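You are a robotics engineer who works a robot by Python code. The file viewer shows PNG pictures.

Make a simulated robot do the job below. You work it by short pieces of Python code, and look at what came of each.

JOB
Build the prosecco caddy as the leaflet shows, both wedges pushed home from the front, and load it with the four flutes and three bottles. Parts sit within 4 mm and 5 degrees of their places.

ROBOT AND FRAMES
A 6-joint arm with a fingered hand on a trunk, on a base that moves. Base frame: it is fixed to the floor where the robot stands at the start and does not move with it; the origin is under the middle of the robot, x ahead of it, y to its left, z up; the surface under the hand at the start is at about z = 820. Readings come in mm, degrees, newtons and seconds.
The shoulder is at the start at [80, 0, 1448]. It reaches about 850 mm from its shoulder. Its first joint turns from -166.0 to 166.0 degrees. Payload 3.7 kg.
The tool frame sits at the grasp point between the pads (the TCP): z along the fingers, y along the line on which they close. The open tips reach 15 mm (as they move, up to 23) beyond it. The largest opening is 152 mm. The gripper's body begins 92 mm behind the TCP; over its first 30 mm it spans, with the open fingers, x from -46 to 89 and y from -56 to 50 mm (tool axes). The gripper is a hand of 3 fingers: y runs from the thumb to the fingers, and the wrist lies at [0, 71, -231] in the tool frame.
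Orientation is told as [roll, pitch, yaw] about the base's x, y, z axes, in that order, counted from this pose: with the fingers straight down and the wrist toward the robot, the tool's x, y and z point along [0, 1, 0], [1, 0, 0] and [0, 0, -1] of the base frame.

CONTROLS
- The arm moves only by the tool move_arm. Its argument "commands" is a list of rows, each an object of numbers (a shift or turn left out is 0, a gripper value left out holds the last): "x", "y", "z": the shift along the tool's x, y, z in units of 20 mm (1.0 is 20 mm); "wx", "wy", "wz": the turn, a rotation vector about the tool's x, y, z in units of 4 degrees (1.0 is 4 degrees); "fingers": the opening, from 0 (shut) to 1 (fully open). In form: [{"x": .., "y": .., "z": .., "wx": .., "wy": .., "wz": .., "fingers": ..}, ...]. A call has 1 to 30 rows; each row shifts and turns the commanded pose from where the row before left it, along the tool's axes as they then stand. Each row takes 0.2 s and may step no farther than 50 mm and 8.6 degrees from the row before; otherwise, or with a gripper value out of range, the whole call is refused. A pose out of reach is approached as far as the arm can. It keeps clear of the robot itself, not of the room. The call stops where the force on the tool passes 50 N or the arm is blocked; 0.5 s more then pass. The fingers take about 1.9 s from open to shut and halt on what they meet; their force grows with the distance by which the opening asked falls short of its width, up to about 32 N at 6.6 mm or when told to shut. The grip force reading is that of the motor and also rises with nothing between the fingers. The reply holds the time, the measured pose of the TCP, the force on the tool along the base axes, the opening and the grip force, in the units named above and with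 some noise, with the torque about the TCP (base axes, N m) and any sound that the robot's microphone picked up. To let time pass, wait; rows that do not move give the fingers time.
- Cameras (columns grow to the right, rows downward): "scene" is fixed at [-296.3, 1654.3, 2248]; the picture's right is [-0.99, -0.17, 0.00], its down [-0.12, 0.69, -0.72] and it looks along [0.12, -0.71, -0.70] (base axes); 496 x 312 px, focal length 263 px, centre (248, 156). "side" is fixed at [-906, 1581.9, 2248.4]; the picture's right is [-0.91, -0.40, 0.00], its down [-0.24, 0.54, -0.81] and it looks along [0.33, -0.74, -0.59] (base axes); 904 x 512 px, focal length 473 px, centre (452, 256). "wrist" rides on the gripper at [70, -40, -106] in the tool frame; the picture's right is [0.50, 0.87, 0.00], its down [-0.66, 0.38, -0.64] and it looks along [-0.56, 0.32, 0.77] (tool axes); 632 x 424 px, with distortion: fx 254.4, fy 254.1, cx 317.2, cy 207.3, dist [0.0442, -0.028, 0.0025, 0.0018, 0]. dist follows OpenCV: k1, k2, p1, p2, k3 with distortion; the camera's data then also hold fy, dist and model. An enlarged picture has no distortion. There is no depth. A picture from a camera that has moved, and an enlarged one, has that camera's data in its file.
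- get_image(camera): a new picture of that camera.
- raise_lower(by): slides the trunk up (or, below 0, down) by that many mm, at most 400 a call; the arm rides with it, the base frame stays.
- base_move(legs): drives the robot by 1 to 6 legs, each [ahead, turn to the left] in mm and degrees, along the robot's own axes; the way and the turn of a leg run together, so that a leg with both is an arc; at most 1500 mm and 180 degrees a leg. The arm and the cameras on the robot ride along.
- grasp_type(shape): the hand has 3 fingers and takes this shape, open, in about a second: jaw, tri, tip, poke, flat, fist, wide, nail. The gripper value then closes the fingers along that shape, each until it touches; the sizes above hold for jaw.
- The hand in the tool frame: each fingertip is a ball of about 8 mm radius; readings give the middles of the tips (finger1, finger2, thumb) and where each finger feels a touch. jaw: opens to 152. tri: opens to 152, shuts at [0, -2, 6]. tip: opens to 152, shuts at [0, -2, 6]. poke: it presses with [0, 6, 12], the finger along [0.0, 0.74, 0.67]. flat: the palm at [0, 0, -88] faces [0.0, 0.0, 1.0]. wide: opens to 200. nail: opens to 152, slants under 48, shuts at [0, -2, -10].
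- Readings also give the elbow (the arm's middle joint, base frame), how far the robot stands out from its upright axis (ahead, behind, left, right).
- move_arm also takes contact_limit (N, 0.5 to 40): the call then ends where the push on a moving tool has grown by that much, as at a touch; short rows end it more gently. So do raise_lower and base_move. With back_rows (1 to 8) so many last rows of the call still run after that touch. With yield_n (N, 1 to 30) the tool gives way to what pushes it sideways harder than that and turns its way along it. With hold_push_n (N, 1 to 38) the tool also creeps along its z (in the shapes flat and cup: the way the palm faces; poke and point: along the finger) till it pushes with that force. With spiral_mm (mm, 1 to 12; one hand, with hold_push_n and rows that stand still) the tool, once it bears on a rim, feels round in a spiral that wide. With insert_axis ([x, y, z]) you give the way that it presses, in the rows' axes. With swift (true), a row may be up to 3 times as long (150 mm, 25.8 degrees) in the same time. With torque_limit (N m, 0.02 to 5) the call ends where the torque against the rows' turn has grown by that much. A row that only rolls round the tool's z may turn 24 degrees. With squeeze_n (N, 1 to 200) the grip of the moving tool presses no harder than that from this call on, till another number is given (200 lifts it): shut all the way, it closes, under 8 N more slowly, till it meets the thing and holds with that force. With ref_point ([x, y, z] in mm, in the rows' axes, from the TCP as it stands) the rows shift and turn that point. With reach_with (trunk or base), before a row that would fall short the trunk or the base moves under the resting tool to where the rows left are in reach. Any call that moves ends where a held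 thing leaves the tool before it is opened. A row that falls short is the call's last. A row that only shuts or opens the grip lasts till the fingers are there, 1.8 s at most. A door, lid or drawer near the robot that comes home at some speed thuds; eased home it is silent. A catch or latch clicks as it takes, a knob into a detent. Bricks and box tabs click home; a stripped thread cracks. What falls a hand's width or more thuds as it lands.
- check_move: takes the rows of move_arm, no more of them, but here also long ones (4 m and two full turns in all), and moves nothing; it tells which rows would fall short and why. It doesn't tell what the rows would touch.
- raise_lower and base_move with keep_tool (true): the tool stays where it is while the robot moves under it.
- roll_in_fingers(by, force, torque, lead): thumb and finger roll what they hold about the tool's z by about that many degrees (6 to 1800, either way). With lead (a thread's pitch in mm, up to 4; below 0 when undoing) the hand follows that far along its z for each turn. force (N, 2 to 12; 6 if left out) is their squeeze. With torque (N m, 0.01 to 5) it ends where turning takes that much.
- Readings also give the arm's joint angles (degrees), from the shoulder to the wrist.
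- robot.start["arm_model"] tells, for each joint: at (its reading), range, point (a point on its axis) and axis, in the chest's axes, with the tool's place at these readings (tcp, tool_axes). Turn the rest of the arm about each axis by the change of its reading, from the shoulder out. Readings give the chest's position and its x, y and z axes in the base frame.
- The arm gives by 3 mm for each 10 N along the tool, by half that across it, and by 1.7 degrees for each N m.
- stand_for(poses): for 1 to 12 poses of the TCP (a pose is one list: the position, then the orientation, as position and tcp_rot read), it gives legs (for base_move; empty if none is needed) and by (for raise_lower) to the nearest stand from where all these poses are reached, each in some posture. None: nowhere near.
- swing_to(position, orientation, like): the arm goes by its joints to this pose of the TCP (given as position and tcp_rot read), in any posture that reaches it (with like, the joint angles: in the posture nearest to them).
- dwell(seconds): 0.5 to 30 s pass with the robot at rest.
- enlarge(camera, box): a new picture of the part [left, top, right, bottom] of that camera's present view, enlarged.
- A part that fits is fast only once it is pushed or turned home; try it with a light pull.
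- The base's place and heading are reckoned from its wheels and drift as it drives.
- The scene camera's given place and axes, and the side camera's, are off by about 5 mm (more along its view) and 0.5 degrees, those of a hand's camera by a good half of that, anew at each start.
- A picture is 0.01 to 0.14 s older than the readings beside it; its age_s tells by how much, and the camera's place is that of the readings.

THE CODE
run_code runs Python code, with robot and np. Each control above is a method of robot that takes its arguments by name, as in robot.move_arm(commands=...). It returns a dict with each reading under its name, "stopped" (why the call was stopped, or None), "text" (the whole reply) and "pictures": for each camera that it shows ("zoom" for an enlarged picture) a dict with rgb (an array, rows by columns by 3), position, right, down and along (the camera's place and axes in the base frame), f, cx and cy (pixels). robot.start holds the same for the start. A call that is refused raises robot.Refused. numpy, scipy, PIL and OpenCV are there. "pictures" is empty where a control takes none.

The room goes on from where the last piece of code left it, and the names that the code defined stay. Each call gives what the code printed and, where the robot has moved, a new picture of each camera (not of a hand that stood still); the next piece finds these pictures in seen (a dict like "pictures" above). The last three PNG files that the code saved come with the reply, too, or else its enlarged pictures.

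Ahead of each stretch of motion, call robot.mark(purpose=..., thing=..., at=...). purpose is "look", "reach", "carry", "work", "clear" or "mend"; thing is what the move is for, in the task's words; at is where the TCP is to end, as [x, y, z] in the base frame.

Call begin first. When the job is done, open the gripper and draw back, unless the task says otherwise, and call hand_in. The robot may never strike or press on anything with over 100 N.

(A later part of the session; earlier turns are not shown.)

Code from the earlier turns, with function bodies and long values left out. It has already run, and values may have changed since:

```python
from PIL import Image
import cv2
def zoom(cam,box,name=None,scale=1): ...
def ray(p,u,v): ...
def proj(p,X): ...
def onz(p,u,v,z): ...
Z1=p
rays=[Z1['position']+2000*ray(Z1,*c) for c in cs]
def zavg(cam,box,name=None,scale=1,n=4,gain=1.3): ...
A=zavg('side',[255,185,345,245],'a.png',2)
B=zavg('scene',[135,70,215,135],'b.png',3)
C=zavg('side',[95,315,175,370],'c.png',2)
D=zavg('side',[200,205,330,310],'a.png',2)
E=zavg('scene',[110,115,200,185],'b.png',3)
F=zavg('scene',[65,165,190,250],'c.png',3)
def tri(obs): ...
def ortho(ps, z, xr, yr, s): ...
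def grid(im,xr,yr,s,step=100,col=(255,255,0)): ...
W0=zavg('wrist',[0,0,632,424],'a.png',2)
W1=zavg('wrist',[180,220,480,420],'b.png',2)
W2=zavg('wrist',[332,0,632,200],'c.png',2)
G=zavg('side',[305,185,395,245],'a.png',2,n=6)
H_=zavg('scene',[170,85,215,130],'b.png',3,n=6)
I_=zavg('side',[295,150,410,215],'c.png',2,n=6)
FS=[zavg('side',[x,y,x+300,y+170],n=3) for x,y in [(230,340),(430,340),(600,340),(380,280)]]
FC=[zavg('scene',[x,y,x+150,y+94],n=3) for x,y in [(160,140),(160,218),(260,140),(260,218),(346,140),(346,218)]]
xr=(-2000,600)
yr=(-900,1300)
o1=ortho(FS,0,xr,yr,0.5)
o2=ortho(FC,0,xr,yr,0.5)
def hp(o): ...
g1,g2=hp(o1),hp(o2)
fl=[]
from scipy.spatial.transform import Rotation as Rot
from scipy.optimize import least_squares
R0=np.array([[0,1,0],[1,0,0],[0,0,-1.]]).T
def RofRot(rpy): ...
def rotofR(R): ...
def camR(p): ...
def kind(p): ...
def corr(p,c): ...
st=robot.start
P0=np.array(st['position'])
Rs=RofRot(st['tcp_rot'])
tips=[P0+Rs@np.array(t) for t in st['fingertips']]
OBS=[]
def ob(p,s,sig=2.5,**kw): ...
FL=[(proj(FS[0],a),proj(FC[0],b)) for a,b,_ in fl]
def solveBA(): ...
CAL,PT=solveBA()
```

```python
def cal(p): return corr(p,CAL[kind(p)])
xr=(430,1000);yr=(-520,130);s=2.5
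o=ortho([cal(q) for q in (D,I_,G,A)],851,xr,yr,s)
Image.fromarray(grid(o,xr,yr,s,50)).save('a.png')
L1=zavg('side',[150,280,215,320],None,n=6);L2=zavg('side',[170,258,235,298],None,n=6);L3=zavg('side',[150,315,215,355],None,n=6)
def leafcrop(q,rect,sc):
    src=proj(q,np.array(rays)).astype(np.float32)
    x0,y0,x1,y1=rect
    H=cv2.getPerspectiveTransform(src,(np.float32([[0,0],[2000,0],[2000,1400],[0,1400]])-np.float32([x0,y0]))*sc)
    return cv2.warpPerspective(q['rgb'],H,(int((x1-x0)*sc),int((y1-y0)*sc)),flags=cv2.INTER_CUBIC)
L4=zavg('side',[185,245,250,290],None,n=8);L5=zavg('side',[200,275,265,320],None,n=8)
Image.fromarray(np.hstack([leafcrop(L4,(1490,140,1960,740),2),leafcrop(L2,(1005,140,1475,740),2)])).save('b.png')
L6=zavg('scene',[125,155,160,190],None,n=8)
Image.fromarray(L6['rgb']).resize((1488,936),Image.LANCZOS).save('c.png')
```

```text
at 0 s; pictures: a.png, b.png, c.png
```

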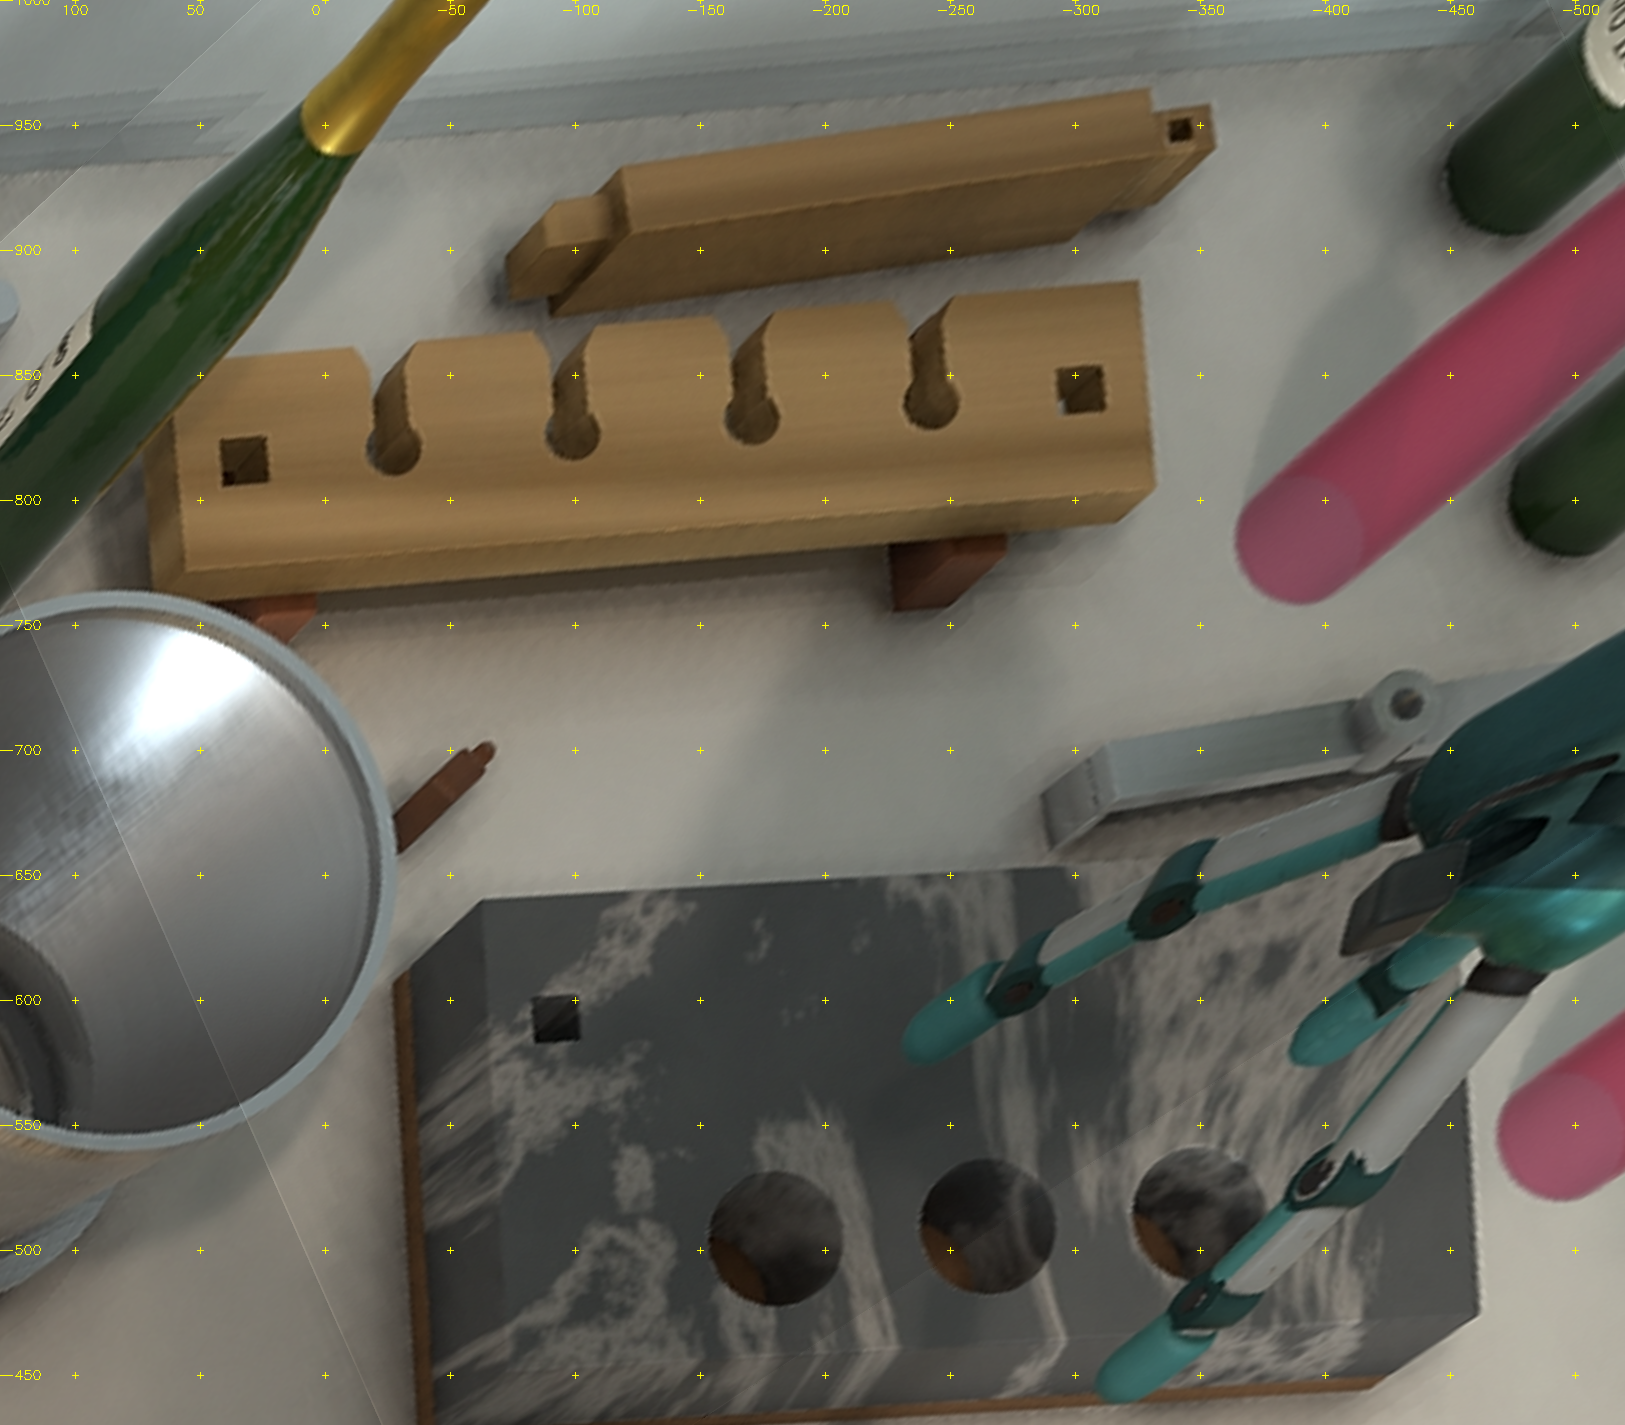

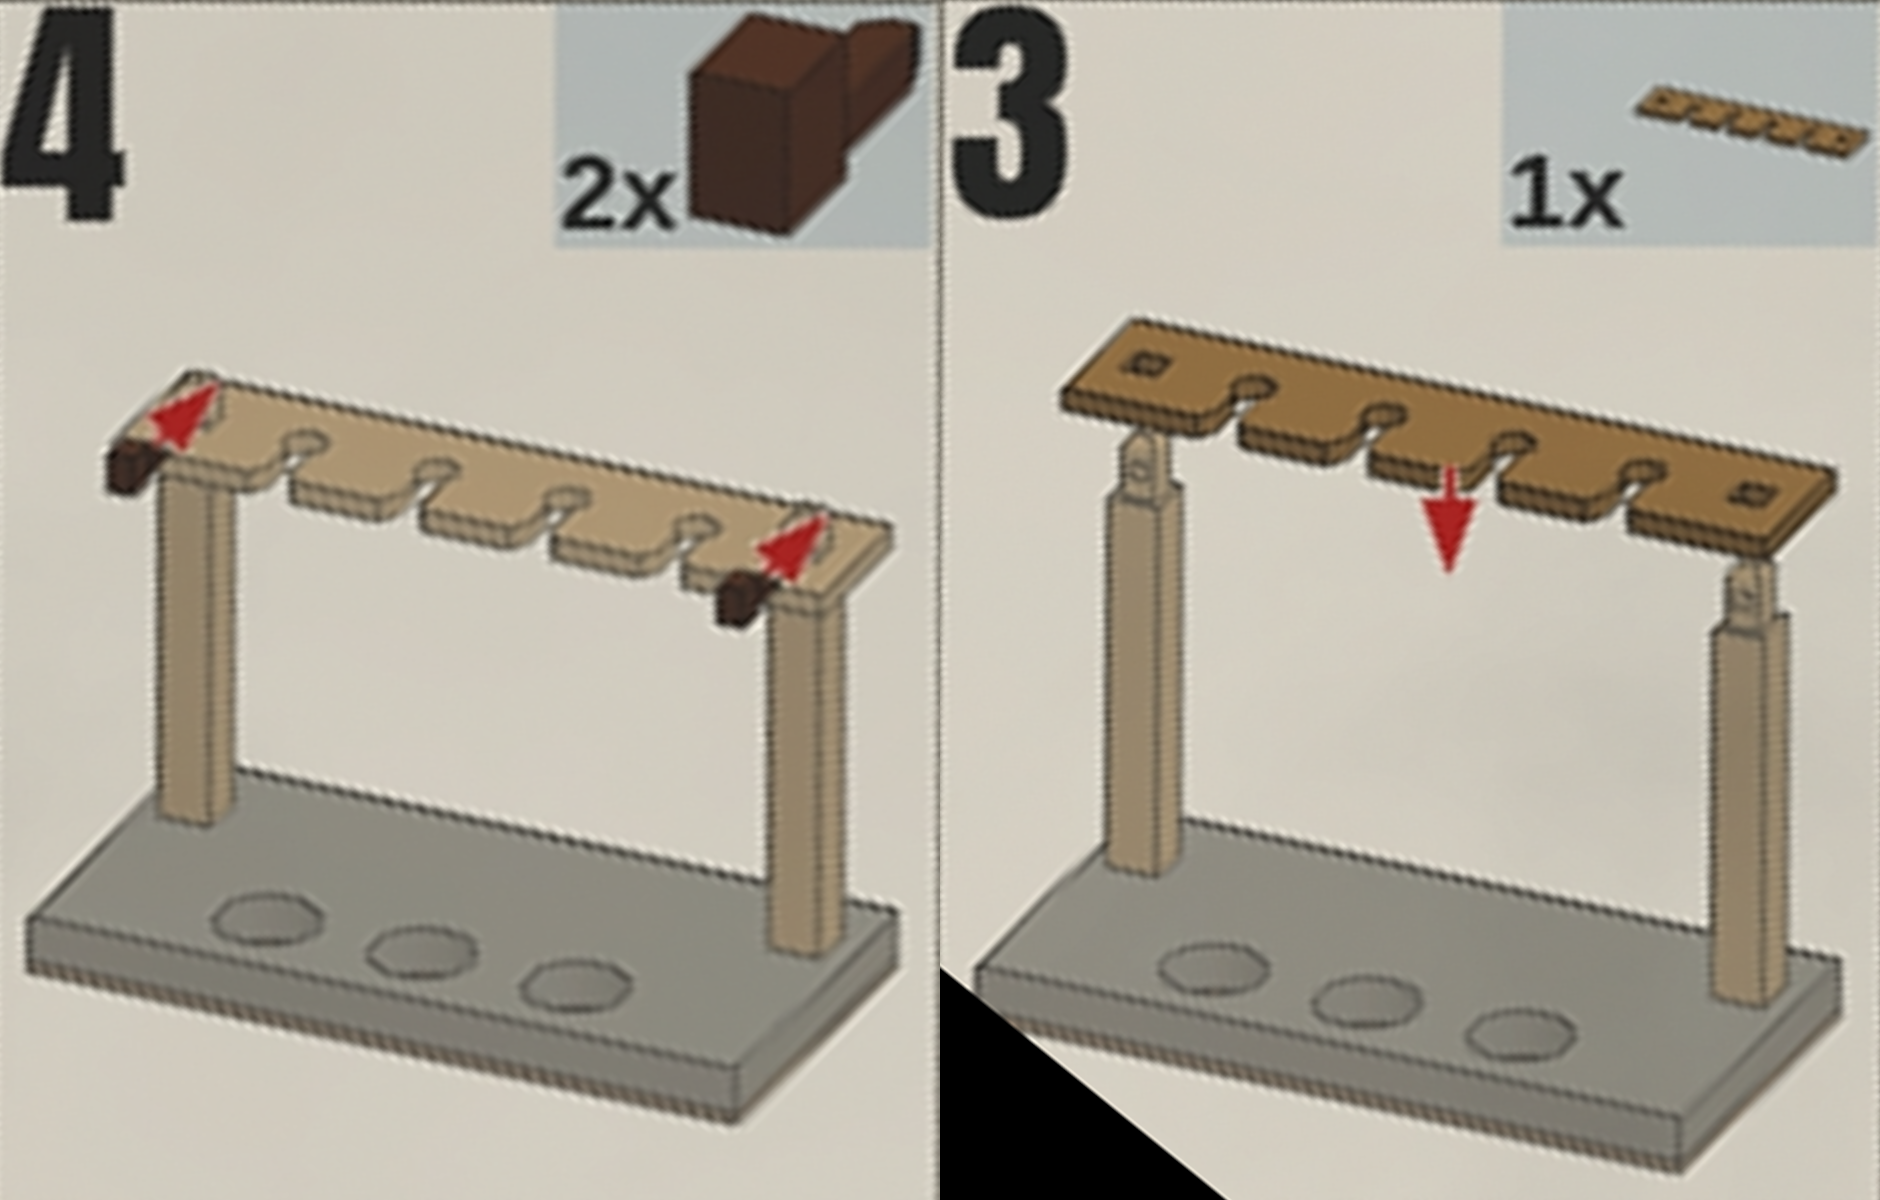

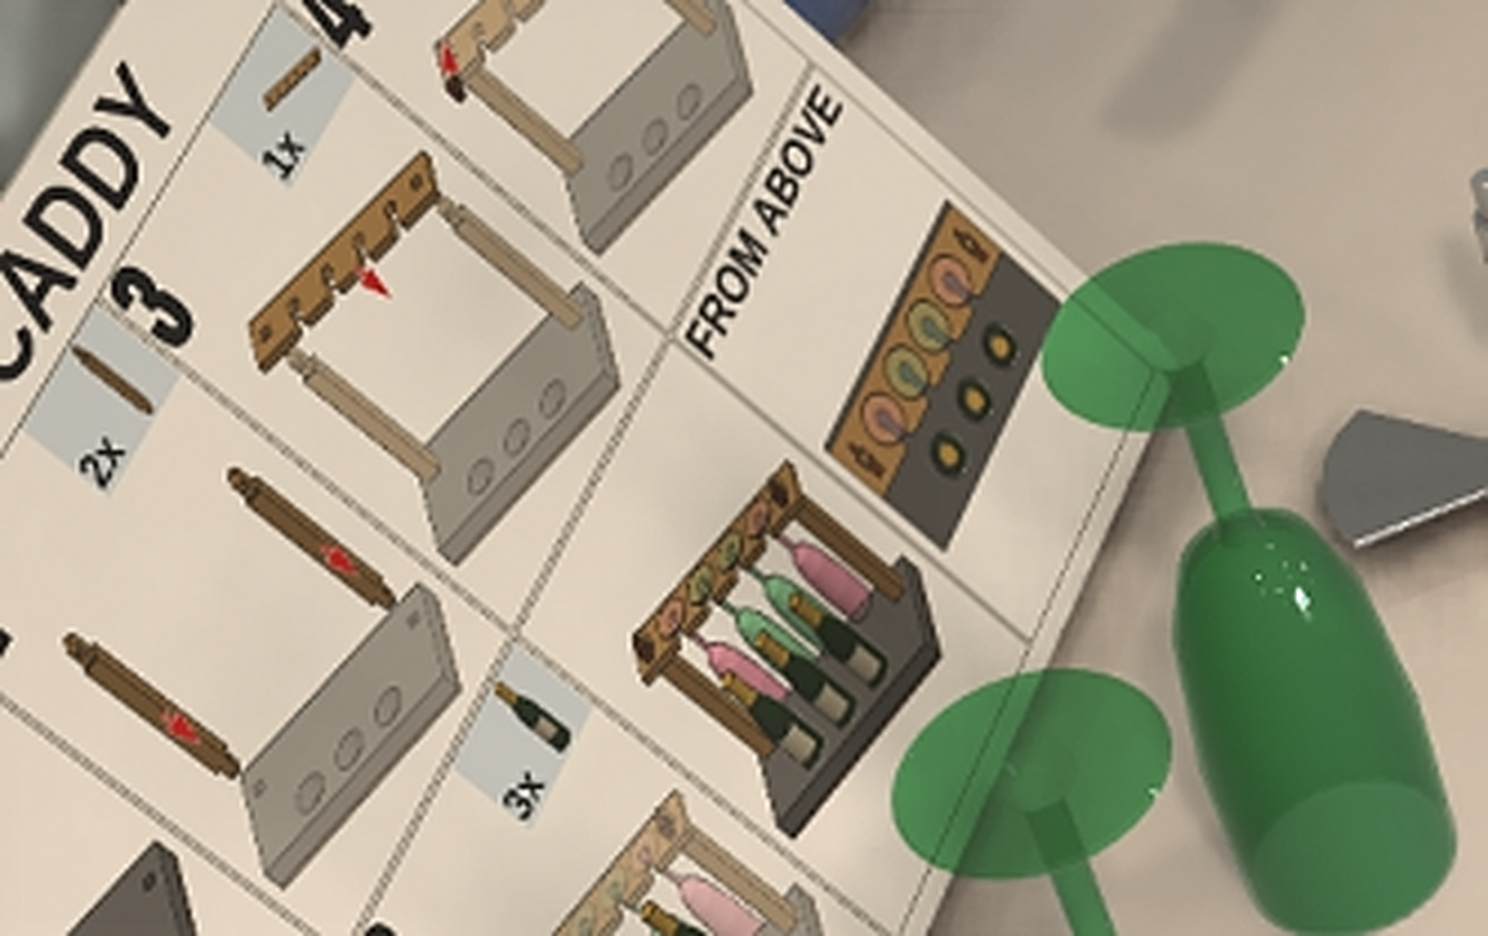

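```python
a1=zavg('side',[290,220,320,240],None,n=8);a2=zavg('scene',[165,115,185,130],None,n=8)
Image.fromarray(np.hstack([cv2.resize(a1['rgb'],(904,512)),cv2.resize(a2['rgb'],(814,512),interpolation=cv2.INTER_CUBIC)])).save('a.png')
print(a1['f'],a2['f'])
a3=zavg('side',[295,190,325,208],None,n=8);a4=zavg('side',[268,208,298,226],None,n=8)
Image.fromarray(np.hstack([a3['rgb'],a4['rgb']])).save('b.png')
xr=(640,930);yr=(650,1030);s=3
o=np.vstack([ortho([cal(q) for q in (F,)],849,xr,yr,s)[:450],ortho([cal(q) for q in (C,)],849,xr,yr,s)[:450]])
o=np.vstack([grid(o[:450],xr,yr,s,50),grid(o[450:],xr,yr,s,50)])
Image.fromarray(o).save('c.png')
```

```text
7560.9 4203.0
at 0 s; pictures: a.png, b.png, c.png
```

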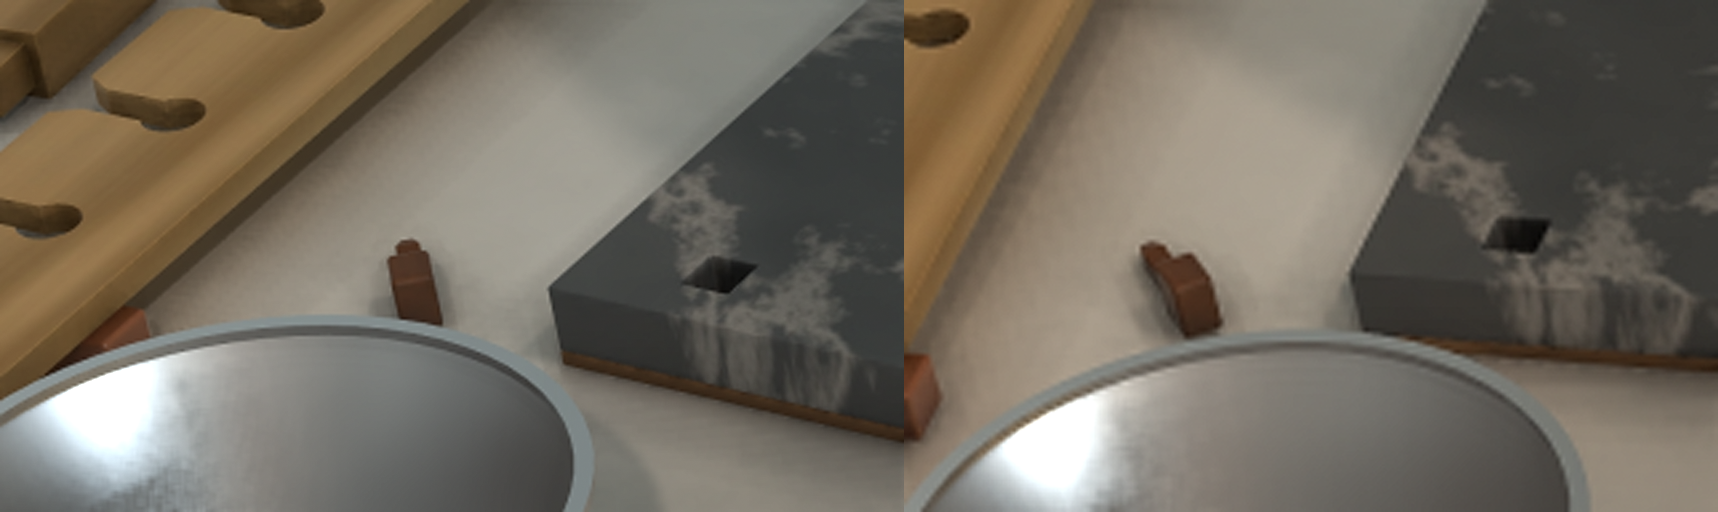

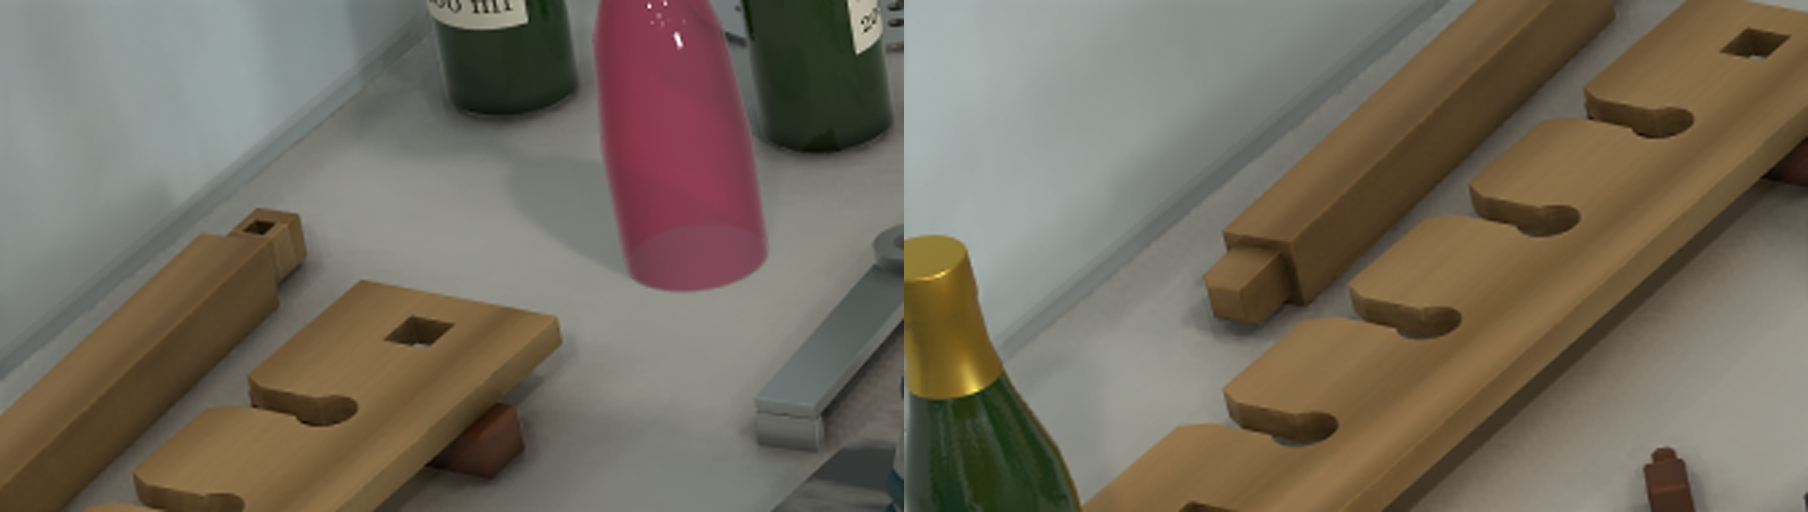

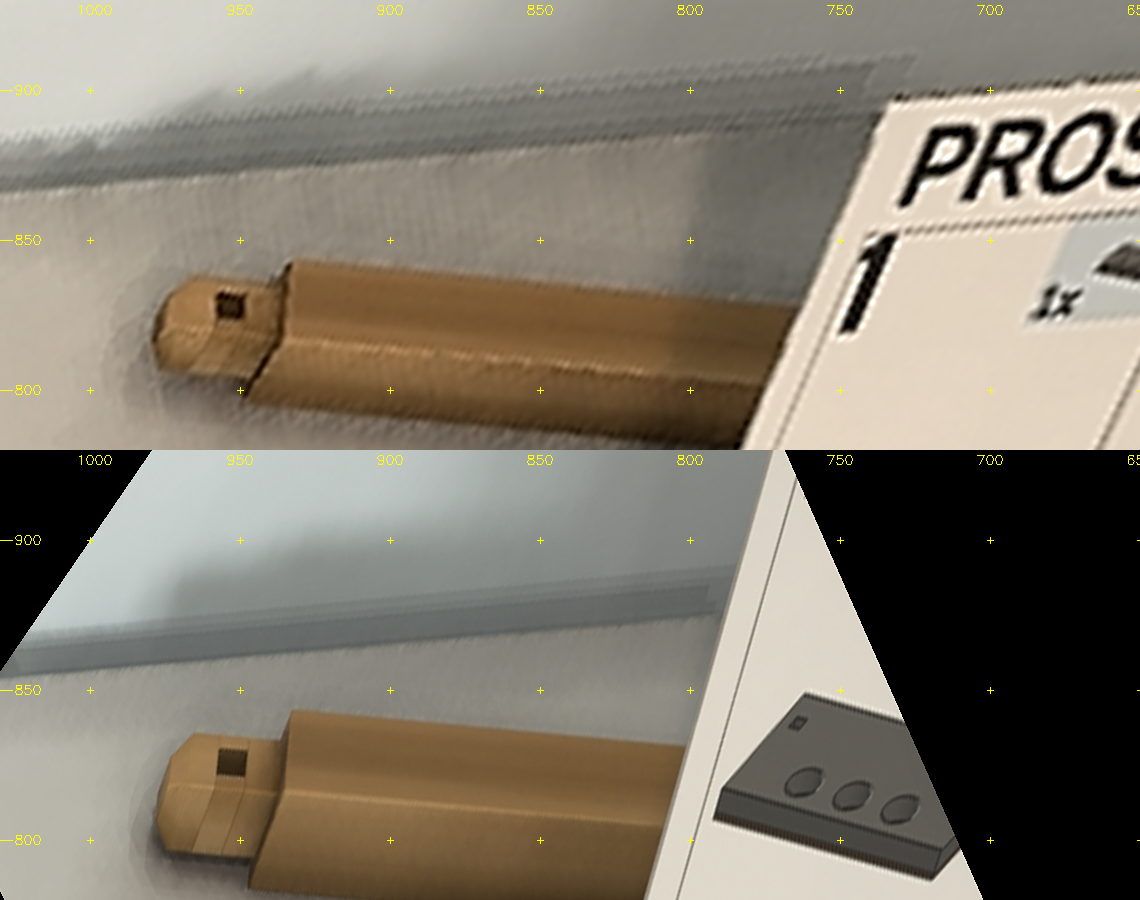

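```python
def T2(*o):
    X,r=tri([(cal(p),u/s,v/s) for p,s,u,v in o]); return X,round(max(r),1)
def Zp(p,s,u,v,z=822): return onz(cal(p),u/s,v/s,z)
print('leaf TL',T2((Z1,1,213,262),(F,3,415,273)))
print('leaf TR',T2((D,2,343,380),(E,3,386,348)))
print('leaf BR',Zp(D,2,768,903,823))
print('mill rim c',T2((D,2,1163,404),(E,3,971,254)),'handle end',T2((D,2,872,657),(E,3,824,505)))
print('mill rim L,R',Zp(D,2,943,430,905),Zp(D,2,1382,375,905))
print('pot rim',T2((D,2,545,474),(E,3,462,392)))
print('crank knob',T2((D,2,765,350),(E,3,546,256)))
print('bottle A base',Zp(D,2,896,414), Zp(E,3,688,298),PT['btA'])
print('bottle B top',T2((I_,2,215,172),(B,3,504,124)),'bottle C top',T2((I_,2,536,205),(B,3,702,122)))
print('pink1 foot',T2((I_,2,394,306),(B,3,659,190)))
print('green1 foot',T2((Z1,1,612,207),(F,3,1086,25)),T2((Z1,1,612,207),(L6,3,1174,336)),'green2 foot',T2((Z1,1,534,290),(L6,3,1032,774)))
print('green rims',Zp(Z1,1,658,334),Zp(F,3,1160,243),Zp(Z1,1,587,421),Zp(F,3,1110,421))
print('blade top',T2((D,2,897,802),(E,3,948,623)))
print('table corners',Zp(F,3,110,776),Zp(F,3,1145,862),Zp(I_,2,1708,540),Zp(I_,2,482,337),Zp(B,3,588,203),Zp(B,3,1342,236))
print('wedge head top',T2((a1,1,410,270),(a2,814/496,1186-904,272)),'tip',T2((a1,1,407,243),(a2,814/496,1152-904,246)))
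a1=zavg('side',[0,300,452,512],'a.png',2,n=2)
a2=zavg('side',[330,50,500,430],'b.png',2,n=2)
a3=zavg('scene',[180,0,300,220],'c.png',3,n=2)
```

```text
leaf TL (array([ 697.41,  887.33, 1082.35]), np.float64(0.1))
leaf TR (array([ 735.44,  466.98, 1081.62]), np.float64(0.4))
leaf BR [582.93 459.51 823.  ]
mill rim c (array([586.39, 147.51, 905.84]), np.float64(0.4)) handle end (array([595.41, 353.93, 888.81]), np.float64(0.2))
mill rim L,R [673.84 209.12 905.  ] [502.19  79.98 905.  ]
pot rim (array([826.43, 319.52, 906.95]), np.float64(0.7))
crank knob (array([898.58, 114.9 , 832.54]), np.float64(0.2))
bottle A base [804.28 123.01 822.  ] [800.32 126.46 822.  ] [ 800.49  124.1  1009.2 ]
bottle B top (array([ 966.81, -514.66, 1010.5 ]), np.float64(0.3)) bottle C top (array([ 837.4, -542.9, 1009.2]), np.float64(0.3))
pink1 foot (array([ 822.23, -434.63, 1018.02]), np.float64(0.1))
green1 foot (array([ 470.23,  610.52, 1018.  ]), np.float64(1.6)) (array([ 469.65,  611.58, 1017.77]), np.float64(0.6)) green2 foot (array([ 445.46,  745.07, 1017.61]), np.float64(0.0))
green rims [470.81 610.01 822.  ] [468.72 612.62 822.  ] [445.07 745.37 822.  ] [444.42 746.72 822.  ]
blade top (array([466.26, 468.92, 931.35]), np.float64(0.0))
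table corners [ 882.43 1059.72  822.  ] [ 311.36 1009.97  822.  ] [ 474.08 -795.19  822.  ] [1043.73 -745.45  822.  ] [1045.18 -738.77  822.  ] [ 472.35 -790.25  822.  ]
wedge head top (array([699.71, -63.39, 842.14]), np.float64(0.4)) tip (array([726.25, -91.83, 828.86]), np.float64(0.1))
at 0 s; pictures: a.png, b.png, c.png
```

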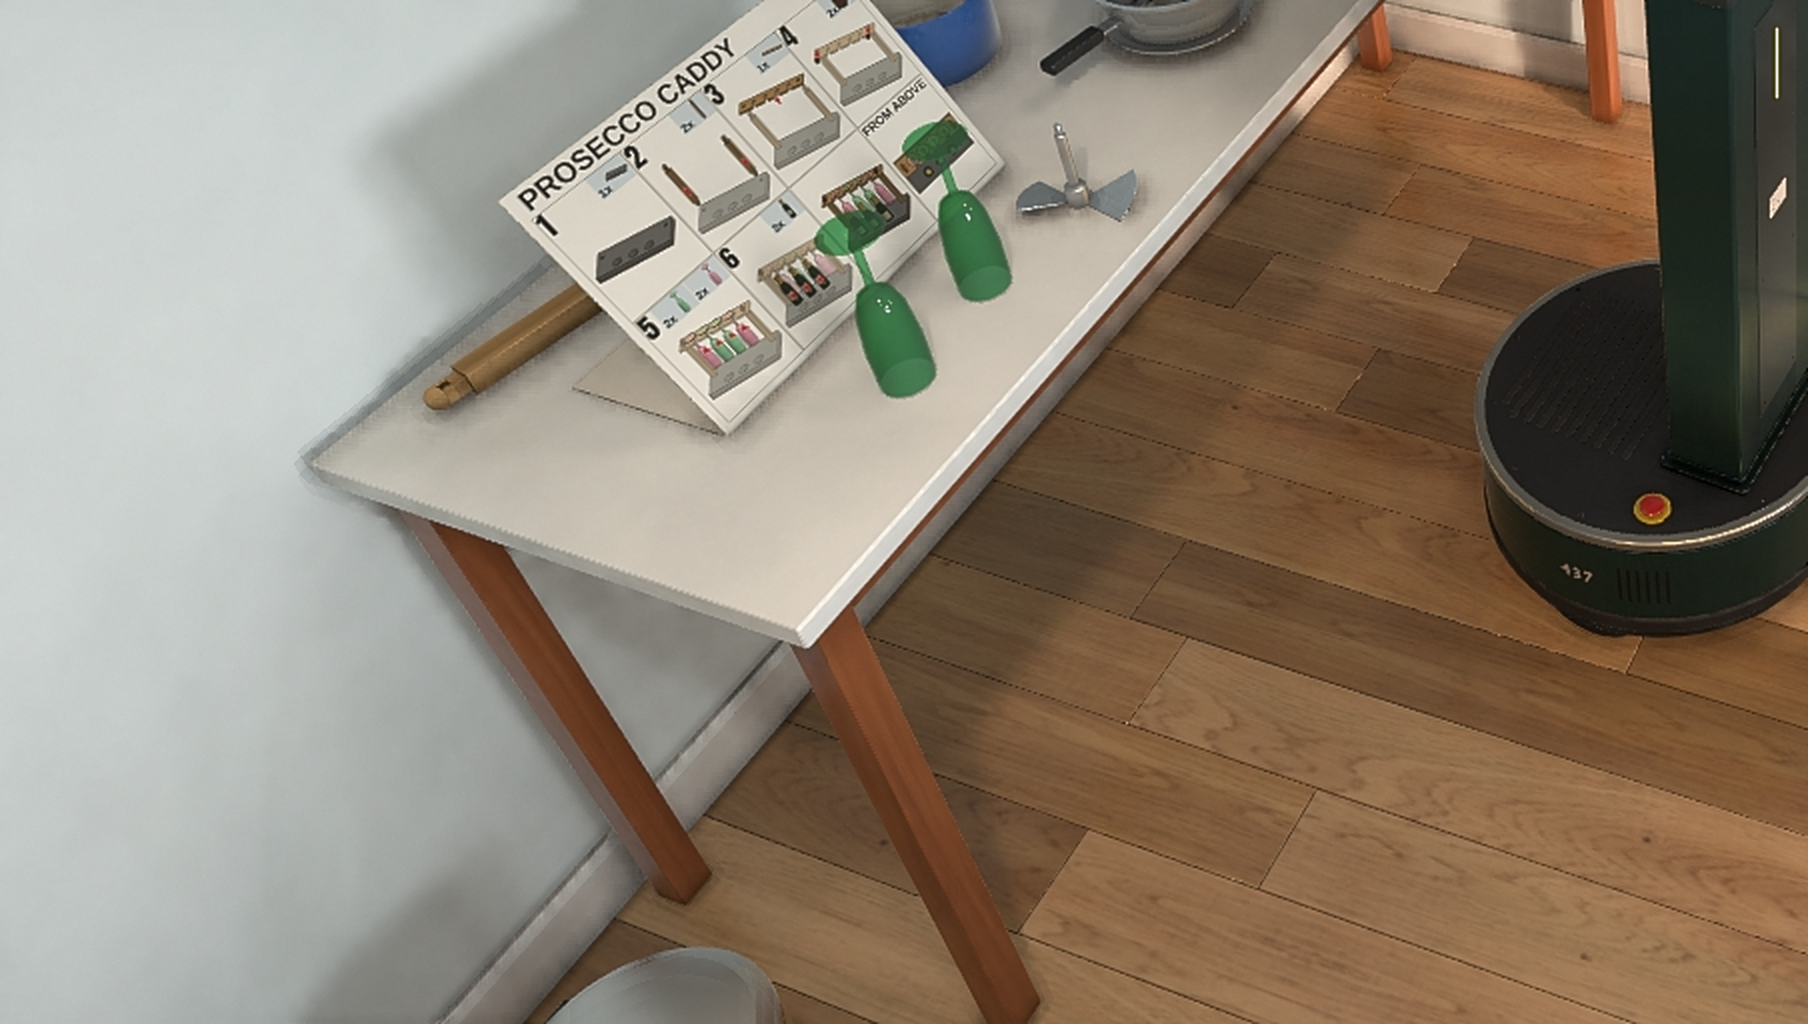

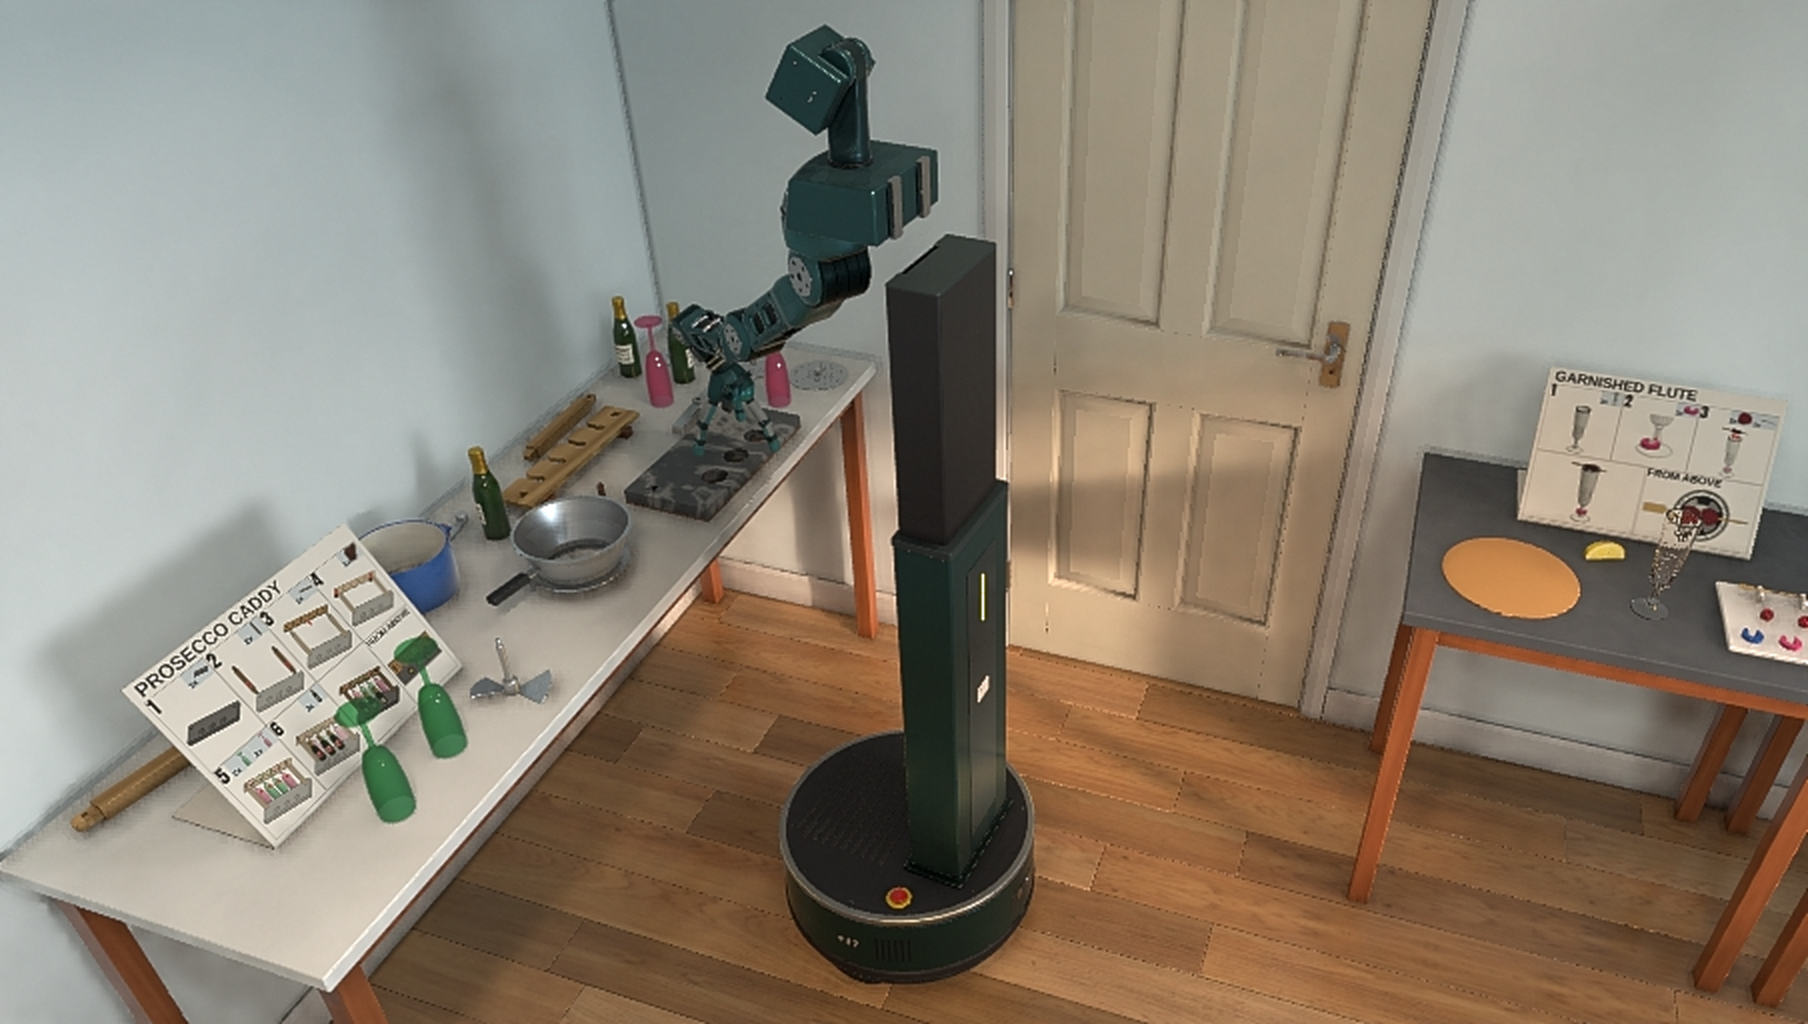

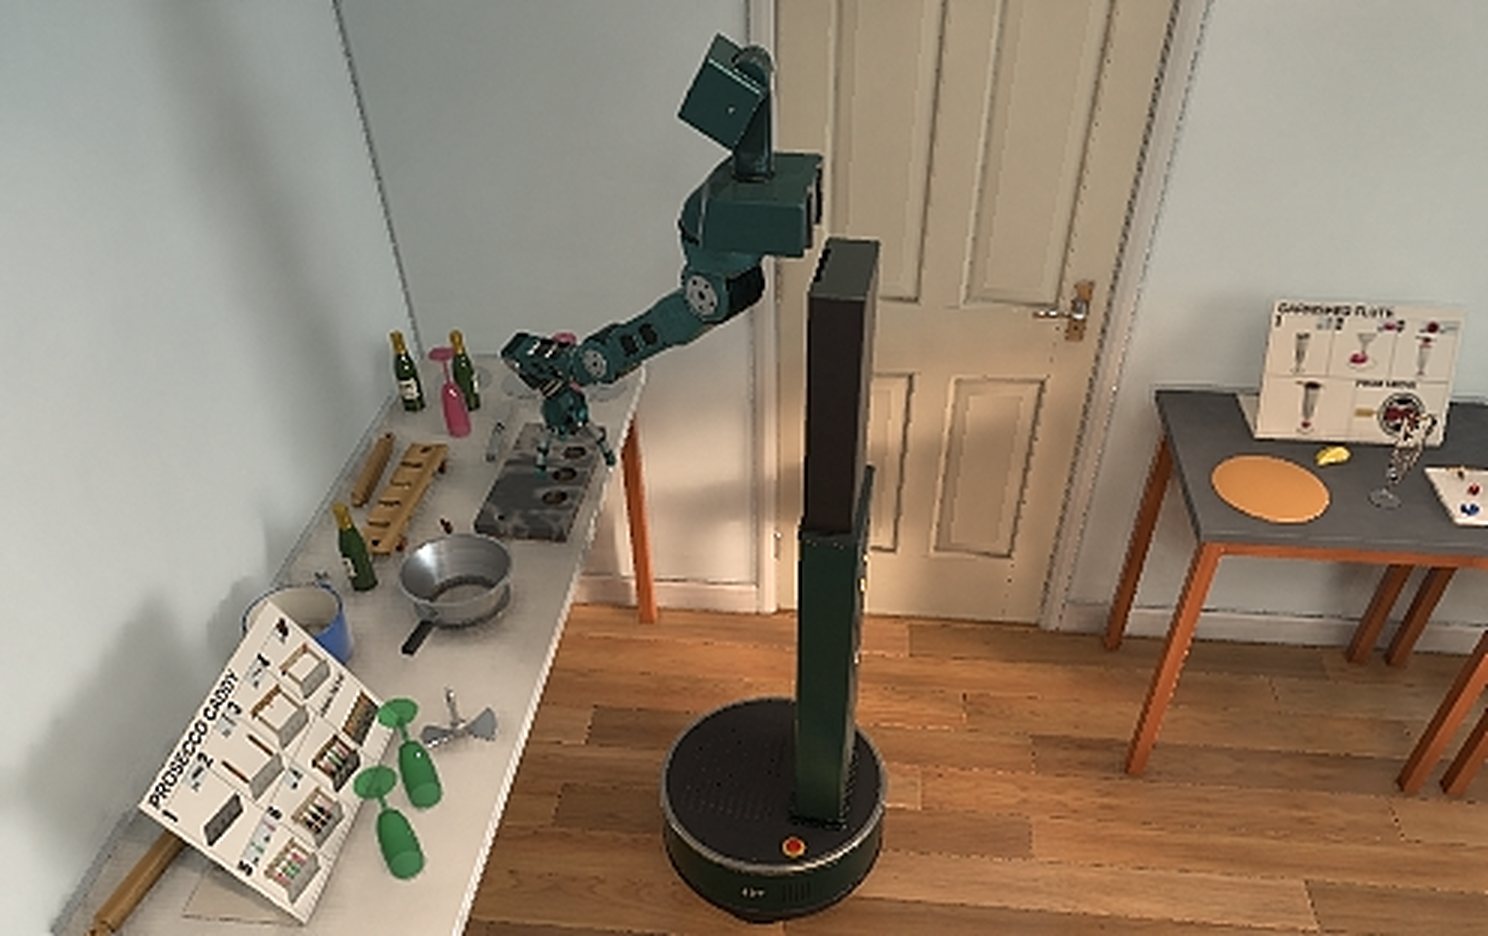

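```python
print('corner',T2((I_,2,441,100),(B,3,551,50)))
cs_=cal(a2)
print('wall foot pts',Zp(a1,2,575,950,0),Zp(a1,2,480,1020,0),'skirt top',Zp(a1,2,440,1022,100),Zp(a1,2,610,838,100))
print('legs',Zp(a1,2,685,890,0),Zp(a1,2,1015,1005,0),Zp(a2,2,866,634,0),Zp(a2,2,713,598,0))
print('right wall foot',Zp(a2,2,1320,722,0),Zp(a2,2,800,607,0),Zp(a3,3,770,612,0),Zp(a3,3,1050,630,0))
print('col top',T2((a2,2,938,294),(a3,3,862,297)),T2((a2,2,995,243),(a3,3,879,241)),T2((a2,2,887,286),(a3,3,808,293)))
print('chest',T2((a2,2,875,195),(a3,3,800,203)),T2((a2,2,877,245),(a3,3,800,256)),T2((a2,2,936,150),(a3,3,820,155)))
print('estop',T2((a2,2,899,895),(a3,3,793,845)))
sc_=cal(robot.start['pictures']['scene']);sd_=cal(robot.start['pictures']['side'])
print('bin',T2((robot.start['pictures']['scene'],1,148,290),(robot.start['pictures']['side'],1,168,493)))
AM=robot.start['arm_model']
JI=[0,1,3,4,5,6]
Q0=np.array(AM['at'])[JI];JP=np.array(AM['point'])[JI];JA=np.array(AM['axis'])[JI];JA/=np.linalg.norm(JA,axis=1)[:,None]
LIM=np.array(AM['range'])[JI]
T0p=np.array(AM['tcp']);T0R=np.array(AM['tool_axes']).T
U,_,Vt=np.linalg.svd(T0R);T0R=U@Vt
def rotm(a,deg):
    t=np.radians(deg);K=np.array([[0,-a[2],a[1]],[a[2],0,-a[0]],[-a[1],a[0],0]]);return np.eye(3)+np.sin(t)*K+(1-np.cos(t))*K@K
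def fk(q):
    R=np.eye(3);t=np.zeros(3);fr=[]
    for i in range(6):
        Ri=rotm(JA[i],q[i]-Q0[i]);t=t+R@(JP[i]-Ri@JP[i]);R=R@Ri;fr.append((R,t))
    return R@T0p+t,R@T0R,fr
WR=T0R.T@(JP[4]-T0p);print('wrist in tool',WR)
SH=JP[1].copy();hd=np.array([0.8941,-0.4479,0]);
u1=JP[2]-SH;u2=JP[4]-JP[2];L1_=np.linalg.norm(u1);L2_=np.linalg.norm(u2)
e1=np.degrees(np.arctan2(u1[2],u1@hd));e2=np.degrees(np.arctan2(u2[2],u2@hd));print(L1_,L2_,e1,e2)
for q in ([26.61,55.86,33.63,0,0,0],[26.61,45.86,43.63,0,0,0]):
    fr=fk(q)[2];print(fr[1][0]@JP[2]+fr[1][1],fr[2][0]@JP[4]+fr[2][1])
```

```text
corner (array([1063.6 , -770.54,  922.57]), np.float64(4.8))
wall foot pts [ 898.77 1116.93    0.  ] [ 927.54 1218.42    0.  ] skirt top [ 884.62 1253.77  100.  ] [ 899.08 1025.94  100.  ]
legs [ 840.74 1010.89    0.  ] [373.31 956.05   0.  ] [ 523.07 -743.27    0.  ] [ 999.52 -707.84    0.  ]
right wall foot [-698.09 -902.38    0.  ] [ 751.14 -772.7     0.  ] [ 161.89 -842.52    0.  ] [-675.65 -907.93    0.  ]
col top (array([-150.82,   89.99, 1485.94]), np.float64(0.9)) (array([-155.43,  -97.41, 1491.23]), np.float64(0.5)) (array([ -69.72,   90.1 , 1484.28]), np.float64(1.9))
chest (array([ -54.42,   82.36, 1613.65]), np.float64(2.3)) (array([ -56.71,   89.64, 1541.87]), np.float64(0.2)) (array([ -55.33, -106.5 , 1615.59]), np.float64(0.2))
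estop (array([-76.3 , 188.26, 251.97]), np.float64(0.1))
bin (array([ 424.32, 1178.36,  492.43]), np.float64(2.2))
wrist in tool [   0.     70.72 -230.49]
343.1230391565102 264.0407923030076 -38.26545852843691 -18.161116542448834
[ 350.13 -135.19 -162.39] [ 583.81 -252.28 -199.87]
[ 320.8 -120.5 -212.4] [ 554.47 -237.59 -249.88]
at 0 s; pictures: none, as the robot has not moved
```

```python
def Rz(d): return rotm(np.array([0,0,1.]),d)
def wrap(a): return (a+180)%360-180
def sub1(a,p,q):
    p=p-a*(a@p);q=q-a*(a@q);return np.degrees(np.arctan2(a@np.cross(p,q),p@q))
def ik(p,R,margin=0):
    # p,R in chest frame; returns all solutions within limits
    w=p+R@WR-SH;out=[]
    az=np.degrees(np.arctan2(w[1],w[0]));rr=np.hypot(w[0],w[1]);d=np.linalg.norm(w)
    c=(d*d-L1_**2-L2_**2)/(2*L1_*L2_)
    if abs(c)>1: return []
    b=np.degrees(np.arccos(c))
    for sg in (1,-1):
        q1=wrap(-(az if sg==1 else az+180));el=np.degrees(np.arctan2(w[2],sg*rr))
        if el>90: el-=360
        a1=el-np.degrees(np.arctan2(L2_*np.sin(np.radians(b)),L1_+L2_*np.cos(np.radians(b))))
        q2=Q0[1]+a1-e1;q3=Q0[2]+b-(e2-e1)
        q=np.array([q1,q2,q3])
        if (q<LIM[:3,0]+margin).any() or (q>LIM[:3,1]-margin).any(): continue
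        R3=rotm(JA[0],q1-Q0[0])@rotm(JA[1],q2-Q0[1])@rotm(JA[2],q3-Q0[2])
        M=R3.T@R@T0R.T;t=M@JA[5]
        ang=np.degrees(np.arccos(np.clip(JA[3]@t,-1,1)))
        for q5 in (-ang,ang):
            R5=rotm(JA[4],q5-Q0[4]);d4=sub1(JA[3],R5@JA[5],t)
            N=(rotm(JA[3],d4)@R5).T@M;v=np.cross(JA[5],[0,1,0.]);d6=sub1(JA[5],v,N@v)
            qq=np.array([q1,q2,q3,wrap(Q0[3]+d4),q5,wrap(Q0[5]+d6)])
            if (qq>=LIM[:,0]+margin-0.3).all() and (qq<=LIM[:,1]-margin+0.3).all(): out.append(qq)
    return out
print(ik(T0p,T0R))
# world model
TH=5.13;TO=np.array([474,-795,0.]);RT=Rz(TH)
def tw(u,v,z=0): return TO+RT@np.array([u,v,z])
def wt(p): return RT.T@(np.asarray(p,float)-TO)
def box(c,R,h): return ('box',np.array(c,float),np.array(R,float),np.array(h,float))
def cyl(x,y,r,z0,z1): return ('cyl',np.array([x,y]),r,z0,z1)
def sdf(o,P):
    if o[0]=='box':
        q=np.abs((P-o[1])@o[2])-o[3];return np.linalg.norm(np.maximum(q,0),axis=1)+np.minimum(q.max(1),0)
    a=np.linalg.norm(P[:,:2]-o[1],axis=1)-o[2];b=np.abs(P[:,2]-(o[3]+o[4])/2)-(o[4]-o[3])/2
    return np.hypot(np.maximum(a,0),np.maximum(b,0))+np.minimum(np.maximum(a,b),0)
def bottle(x,y,z=822): return [cyl(x,y,27,z,z+125),cyl(x,y,20,z+125,z+145),cyl(x,y,13.5,z+145,z+188)]
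def flute(x,y,z=822): return [cyl(x,y,28.5,z,z+128),cyl(x,y,6,z+128,z+193),cyl(x,y,31.5,z+192,z+196)]
lTL,lTR,lBL=np.array([697.4,887.3,1082]),np.array([735.4,467,1082]),np.array([549.4,874,823])
ex=(lTL-lTR)/np.linalg.norm(lTL-lTR);ey=lTL-lBL;ey-=ex*(ex@ey);hl=np.linalg.norm(ey);ey/=hl
CH=3.5 # caddy heading
ENV={'table':[box(tw(286,906,780),RT,[286,906,42])],'wall':[box(tw(1085,900,1200),RT,[500,3000,1300])],'wallR':[box(tw(0,-510,1200),RT,[3000,500,1300])],
'legs':[cyl(373,956,35,0,800),cyl(523,-743,35,0,800),cyl(841,1005,35,0,800),cyl(1000,-708,35,0,800)],'bin':[cyl(420,1310,160,0,520)],
'leaflet':[box((lTL+lTR)/2-ey*hl/2,np.stack([ex,ey,np.cross(ex,ey)],1),[212,hl/2+2,4]),box(tw(365,1405,900),RT,[25,175,80])],
'mill':[cyl(586,147,110,822,908),box([592,305,885],Rz(-2),[13,55,12])],'pot':[cyl(826,320,100,822,912)],'crank':[cyl(898,115,15,822,835),cyl(880,200,20,822,880)],'blade':[cyl(466,469,60,822,850),cyl(466,469,8,822,933)],
'plate':[box([555.5,-259.7,837],Rz(CH),[94,194.5,15.5])],'bar':[box([724,-440,834],Rz(9),[14,115,12])],
'discs':[cyl(560,-680,70,822,840),cyl(705,-660,70,822,840),cyl(880,-660,70,822,840)],
'rail':[box([829.2,-134.3,837],Rz(4.9),[41,193,15])],
'botA':bottle(801,124),'botB':bottle(967,-515),'botC':bottle(837.4,-543),
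'pink1':flute(821,-433),'pink2':flute(576,-537.5),'green1':flute(470,611.3),'green2':flute(445,745.5)}
for k in ['botB','pink1']: print(k,wt(list(ENV[k][0][1])+[0]))
print(wt([937,-230,0]),wt([819,830,0]),wt(lTL),wt([0,0,0]))
FD=np.array([[.866,.5,0],[-.866,.5,0],[0,-1,0]])
def handsph(wd):
    r=wd/2+8;S=[]
    zt=6+9*np.sin(np.pi*np.clip(wd/152,0,1))
    for d in FD:
        b=d*42+[0,0,-92];t=d*r+[0,0,zt];m=d*(0.5*r+33)+[0,0,-42];k=d*(0.85*r+12)+[0,0,zt-22]
        S+=[(*b,14),(*(b*2/3+m/3),13),(*(b/3+m*2/3),13),(*m,14),(*(m+k)/2,11),(*k,11),(*(t*2/3+k/3),10),(*t,8.5)]
        S+=[(*(d*26+[0,0,-112]),28)]
    S+=[(0,0,-125,42),(0,15,-155,42),(0,32,-180,42),(0,52,-206,45),(70,-40,-112,22),(52,-30,-135,20)]
    return np.array(S)
def armsph(q,fr):
    el=fr[1][0]@JP[2]+fr[1][1];w=fr[2][0]@JP[4]+fr[2][1];f0=fr[2][0]@JP[3]+fr[2][1]
    S=[(*SH,80)]+[(*(SH+(el-SH)*t),62) for t in (.2,.4,.6,.8,1)]+[(*(f0+(w-f0)*t),52) for t in (-.2,0,.25,.5,.75)]+[(*w,54)]
    return np.array(S)
def chestT(stand):
    x,y,h,z=stand;return np.array([x,y,z]),Rz(h)
def bodysph():
    S=[(-112,y,z,48) for y in (-55,0,55) for z in np.arange(700,1500,60)]
    return np.array(S,float)
BODY=bodysph()
def clearance(stand,p,R,wd,q,skip=(),held=None,env=None):
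    env=env or ENV
    c,Rc=chestT(stand);fr=fk(q)[2]
    Hs=handsph(wd);As=armsph(q,fr)
    Pp=[Hs[:,:3]@R.T+p,As[:,:3]@Rc.T+c];rr=[Hs[:,3],As[:,3]];lab=['fing' if i<27 and i%9!=8 else 'hand' for i in range(len(Hs))]+['arm']*len(As)
    if held is not None: Pp.append(held[:,:3]@R.T+p);rr.append(held[:,3]);lab+=['held']*len(held)
    Pp=np.vstack(Pp);rr=np.concatenate(rr);lab=np.array(lab);out={}
    for k,os_ in env.items():
        if k in skip: continue
        d=np.min([sdf(o,Pp) for o in os_],0)-rr
        for L in ('fing','hand','arm','held'):
            m=lab==L
            if m.any() and (k,L) not in skip: out[(k,L)]=d[m].min()
    col=box(np.array([c[0],c[1],750])+Rc@[-112,0,0],Rc,[43,97,745])
    out[('column','arm')]=(sdf(col,Pp)-rr).min()
    return out
def standclear(stand):
    c,Rc=chestT(stand);P=BODY[:,:3]@Rc.T+[c[0],c[1],0]
    d=min((np.min([sdf(o,P) for o in ENV[k]],0)-BODY[:,3]).min() for k in ('table','wallR'))
    b=np.array([[c[0],c[1],150.]])
    return min(d,min(sdf(o,b)[0]-272 for k in ('legs','bin','wallR','wall') for o in ENV[k]))
def ikw(stand,p,R,margin=0):
    c,Rc=chestT(stand);return ik(Rc.T@(np.asarray(p,float)-c),Rc.T@R,margin)
def jm(q): return min((q-LIM[:,0]).min(),(LIM[:,1]-q).min())
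def worst(cl,n=3): return [(k,round(float(v))) for k,v in sorted(cl.items(),key=lambda t:t[1])[:n]]
def test(stand,p,R,wd,skip=(),held=None,n=3):
    s=ikw(stand,p,R)
    if not s: print('  no ik')
    for q in s: print('  ',np.round(q),'jm',round(jm(q)),worst(clearance(stand,np.asarray(p,float),R,wd,q,skip,held),n))
def Rdown(yaw): return Rz(yaw)@R0
test((0,0,0,1448),P0,Rs,152)
```

```text
[array([  26.6 ,   45.86,   33.63,  -18.55, -115.17,  -29.11])]
botB [516.06 234.8    0.  ]
pink1 [377.98 329.52   0.  ]
[511.67 521.34   0.  ] [ 488.92 1587.64    0.  ] [ 372.93 1655.59 1082.  ] [-401.02  834.2     0.  ]
   [  27.   46.   34.  -19. -115.  -29.] jm 0 [(('plate', 'fing'), 56), (('column', 'arm'), 69), (('table', 'fing'), 87)]
at 0 s; pictures: none, as the robot has not moved
```

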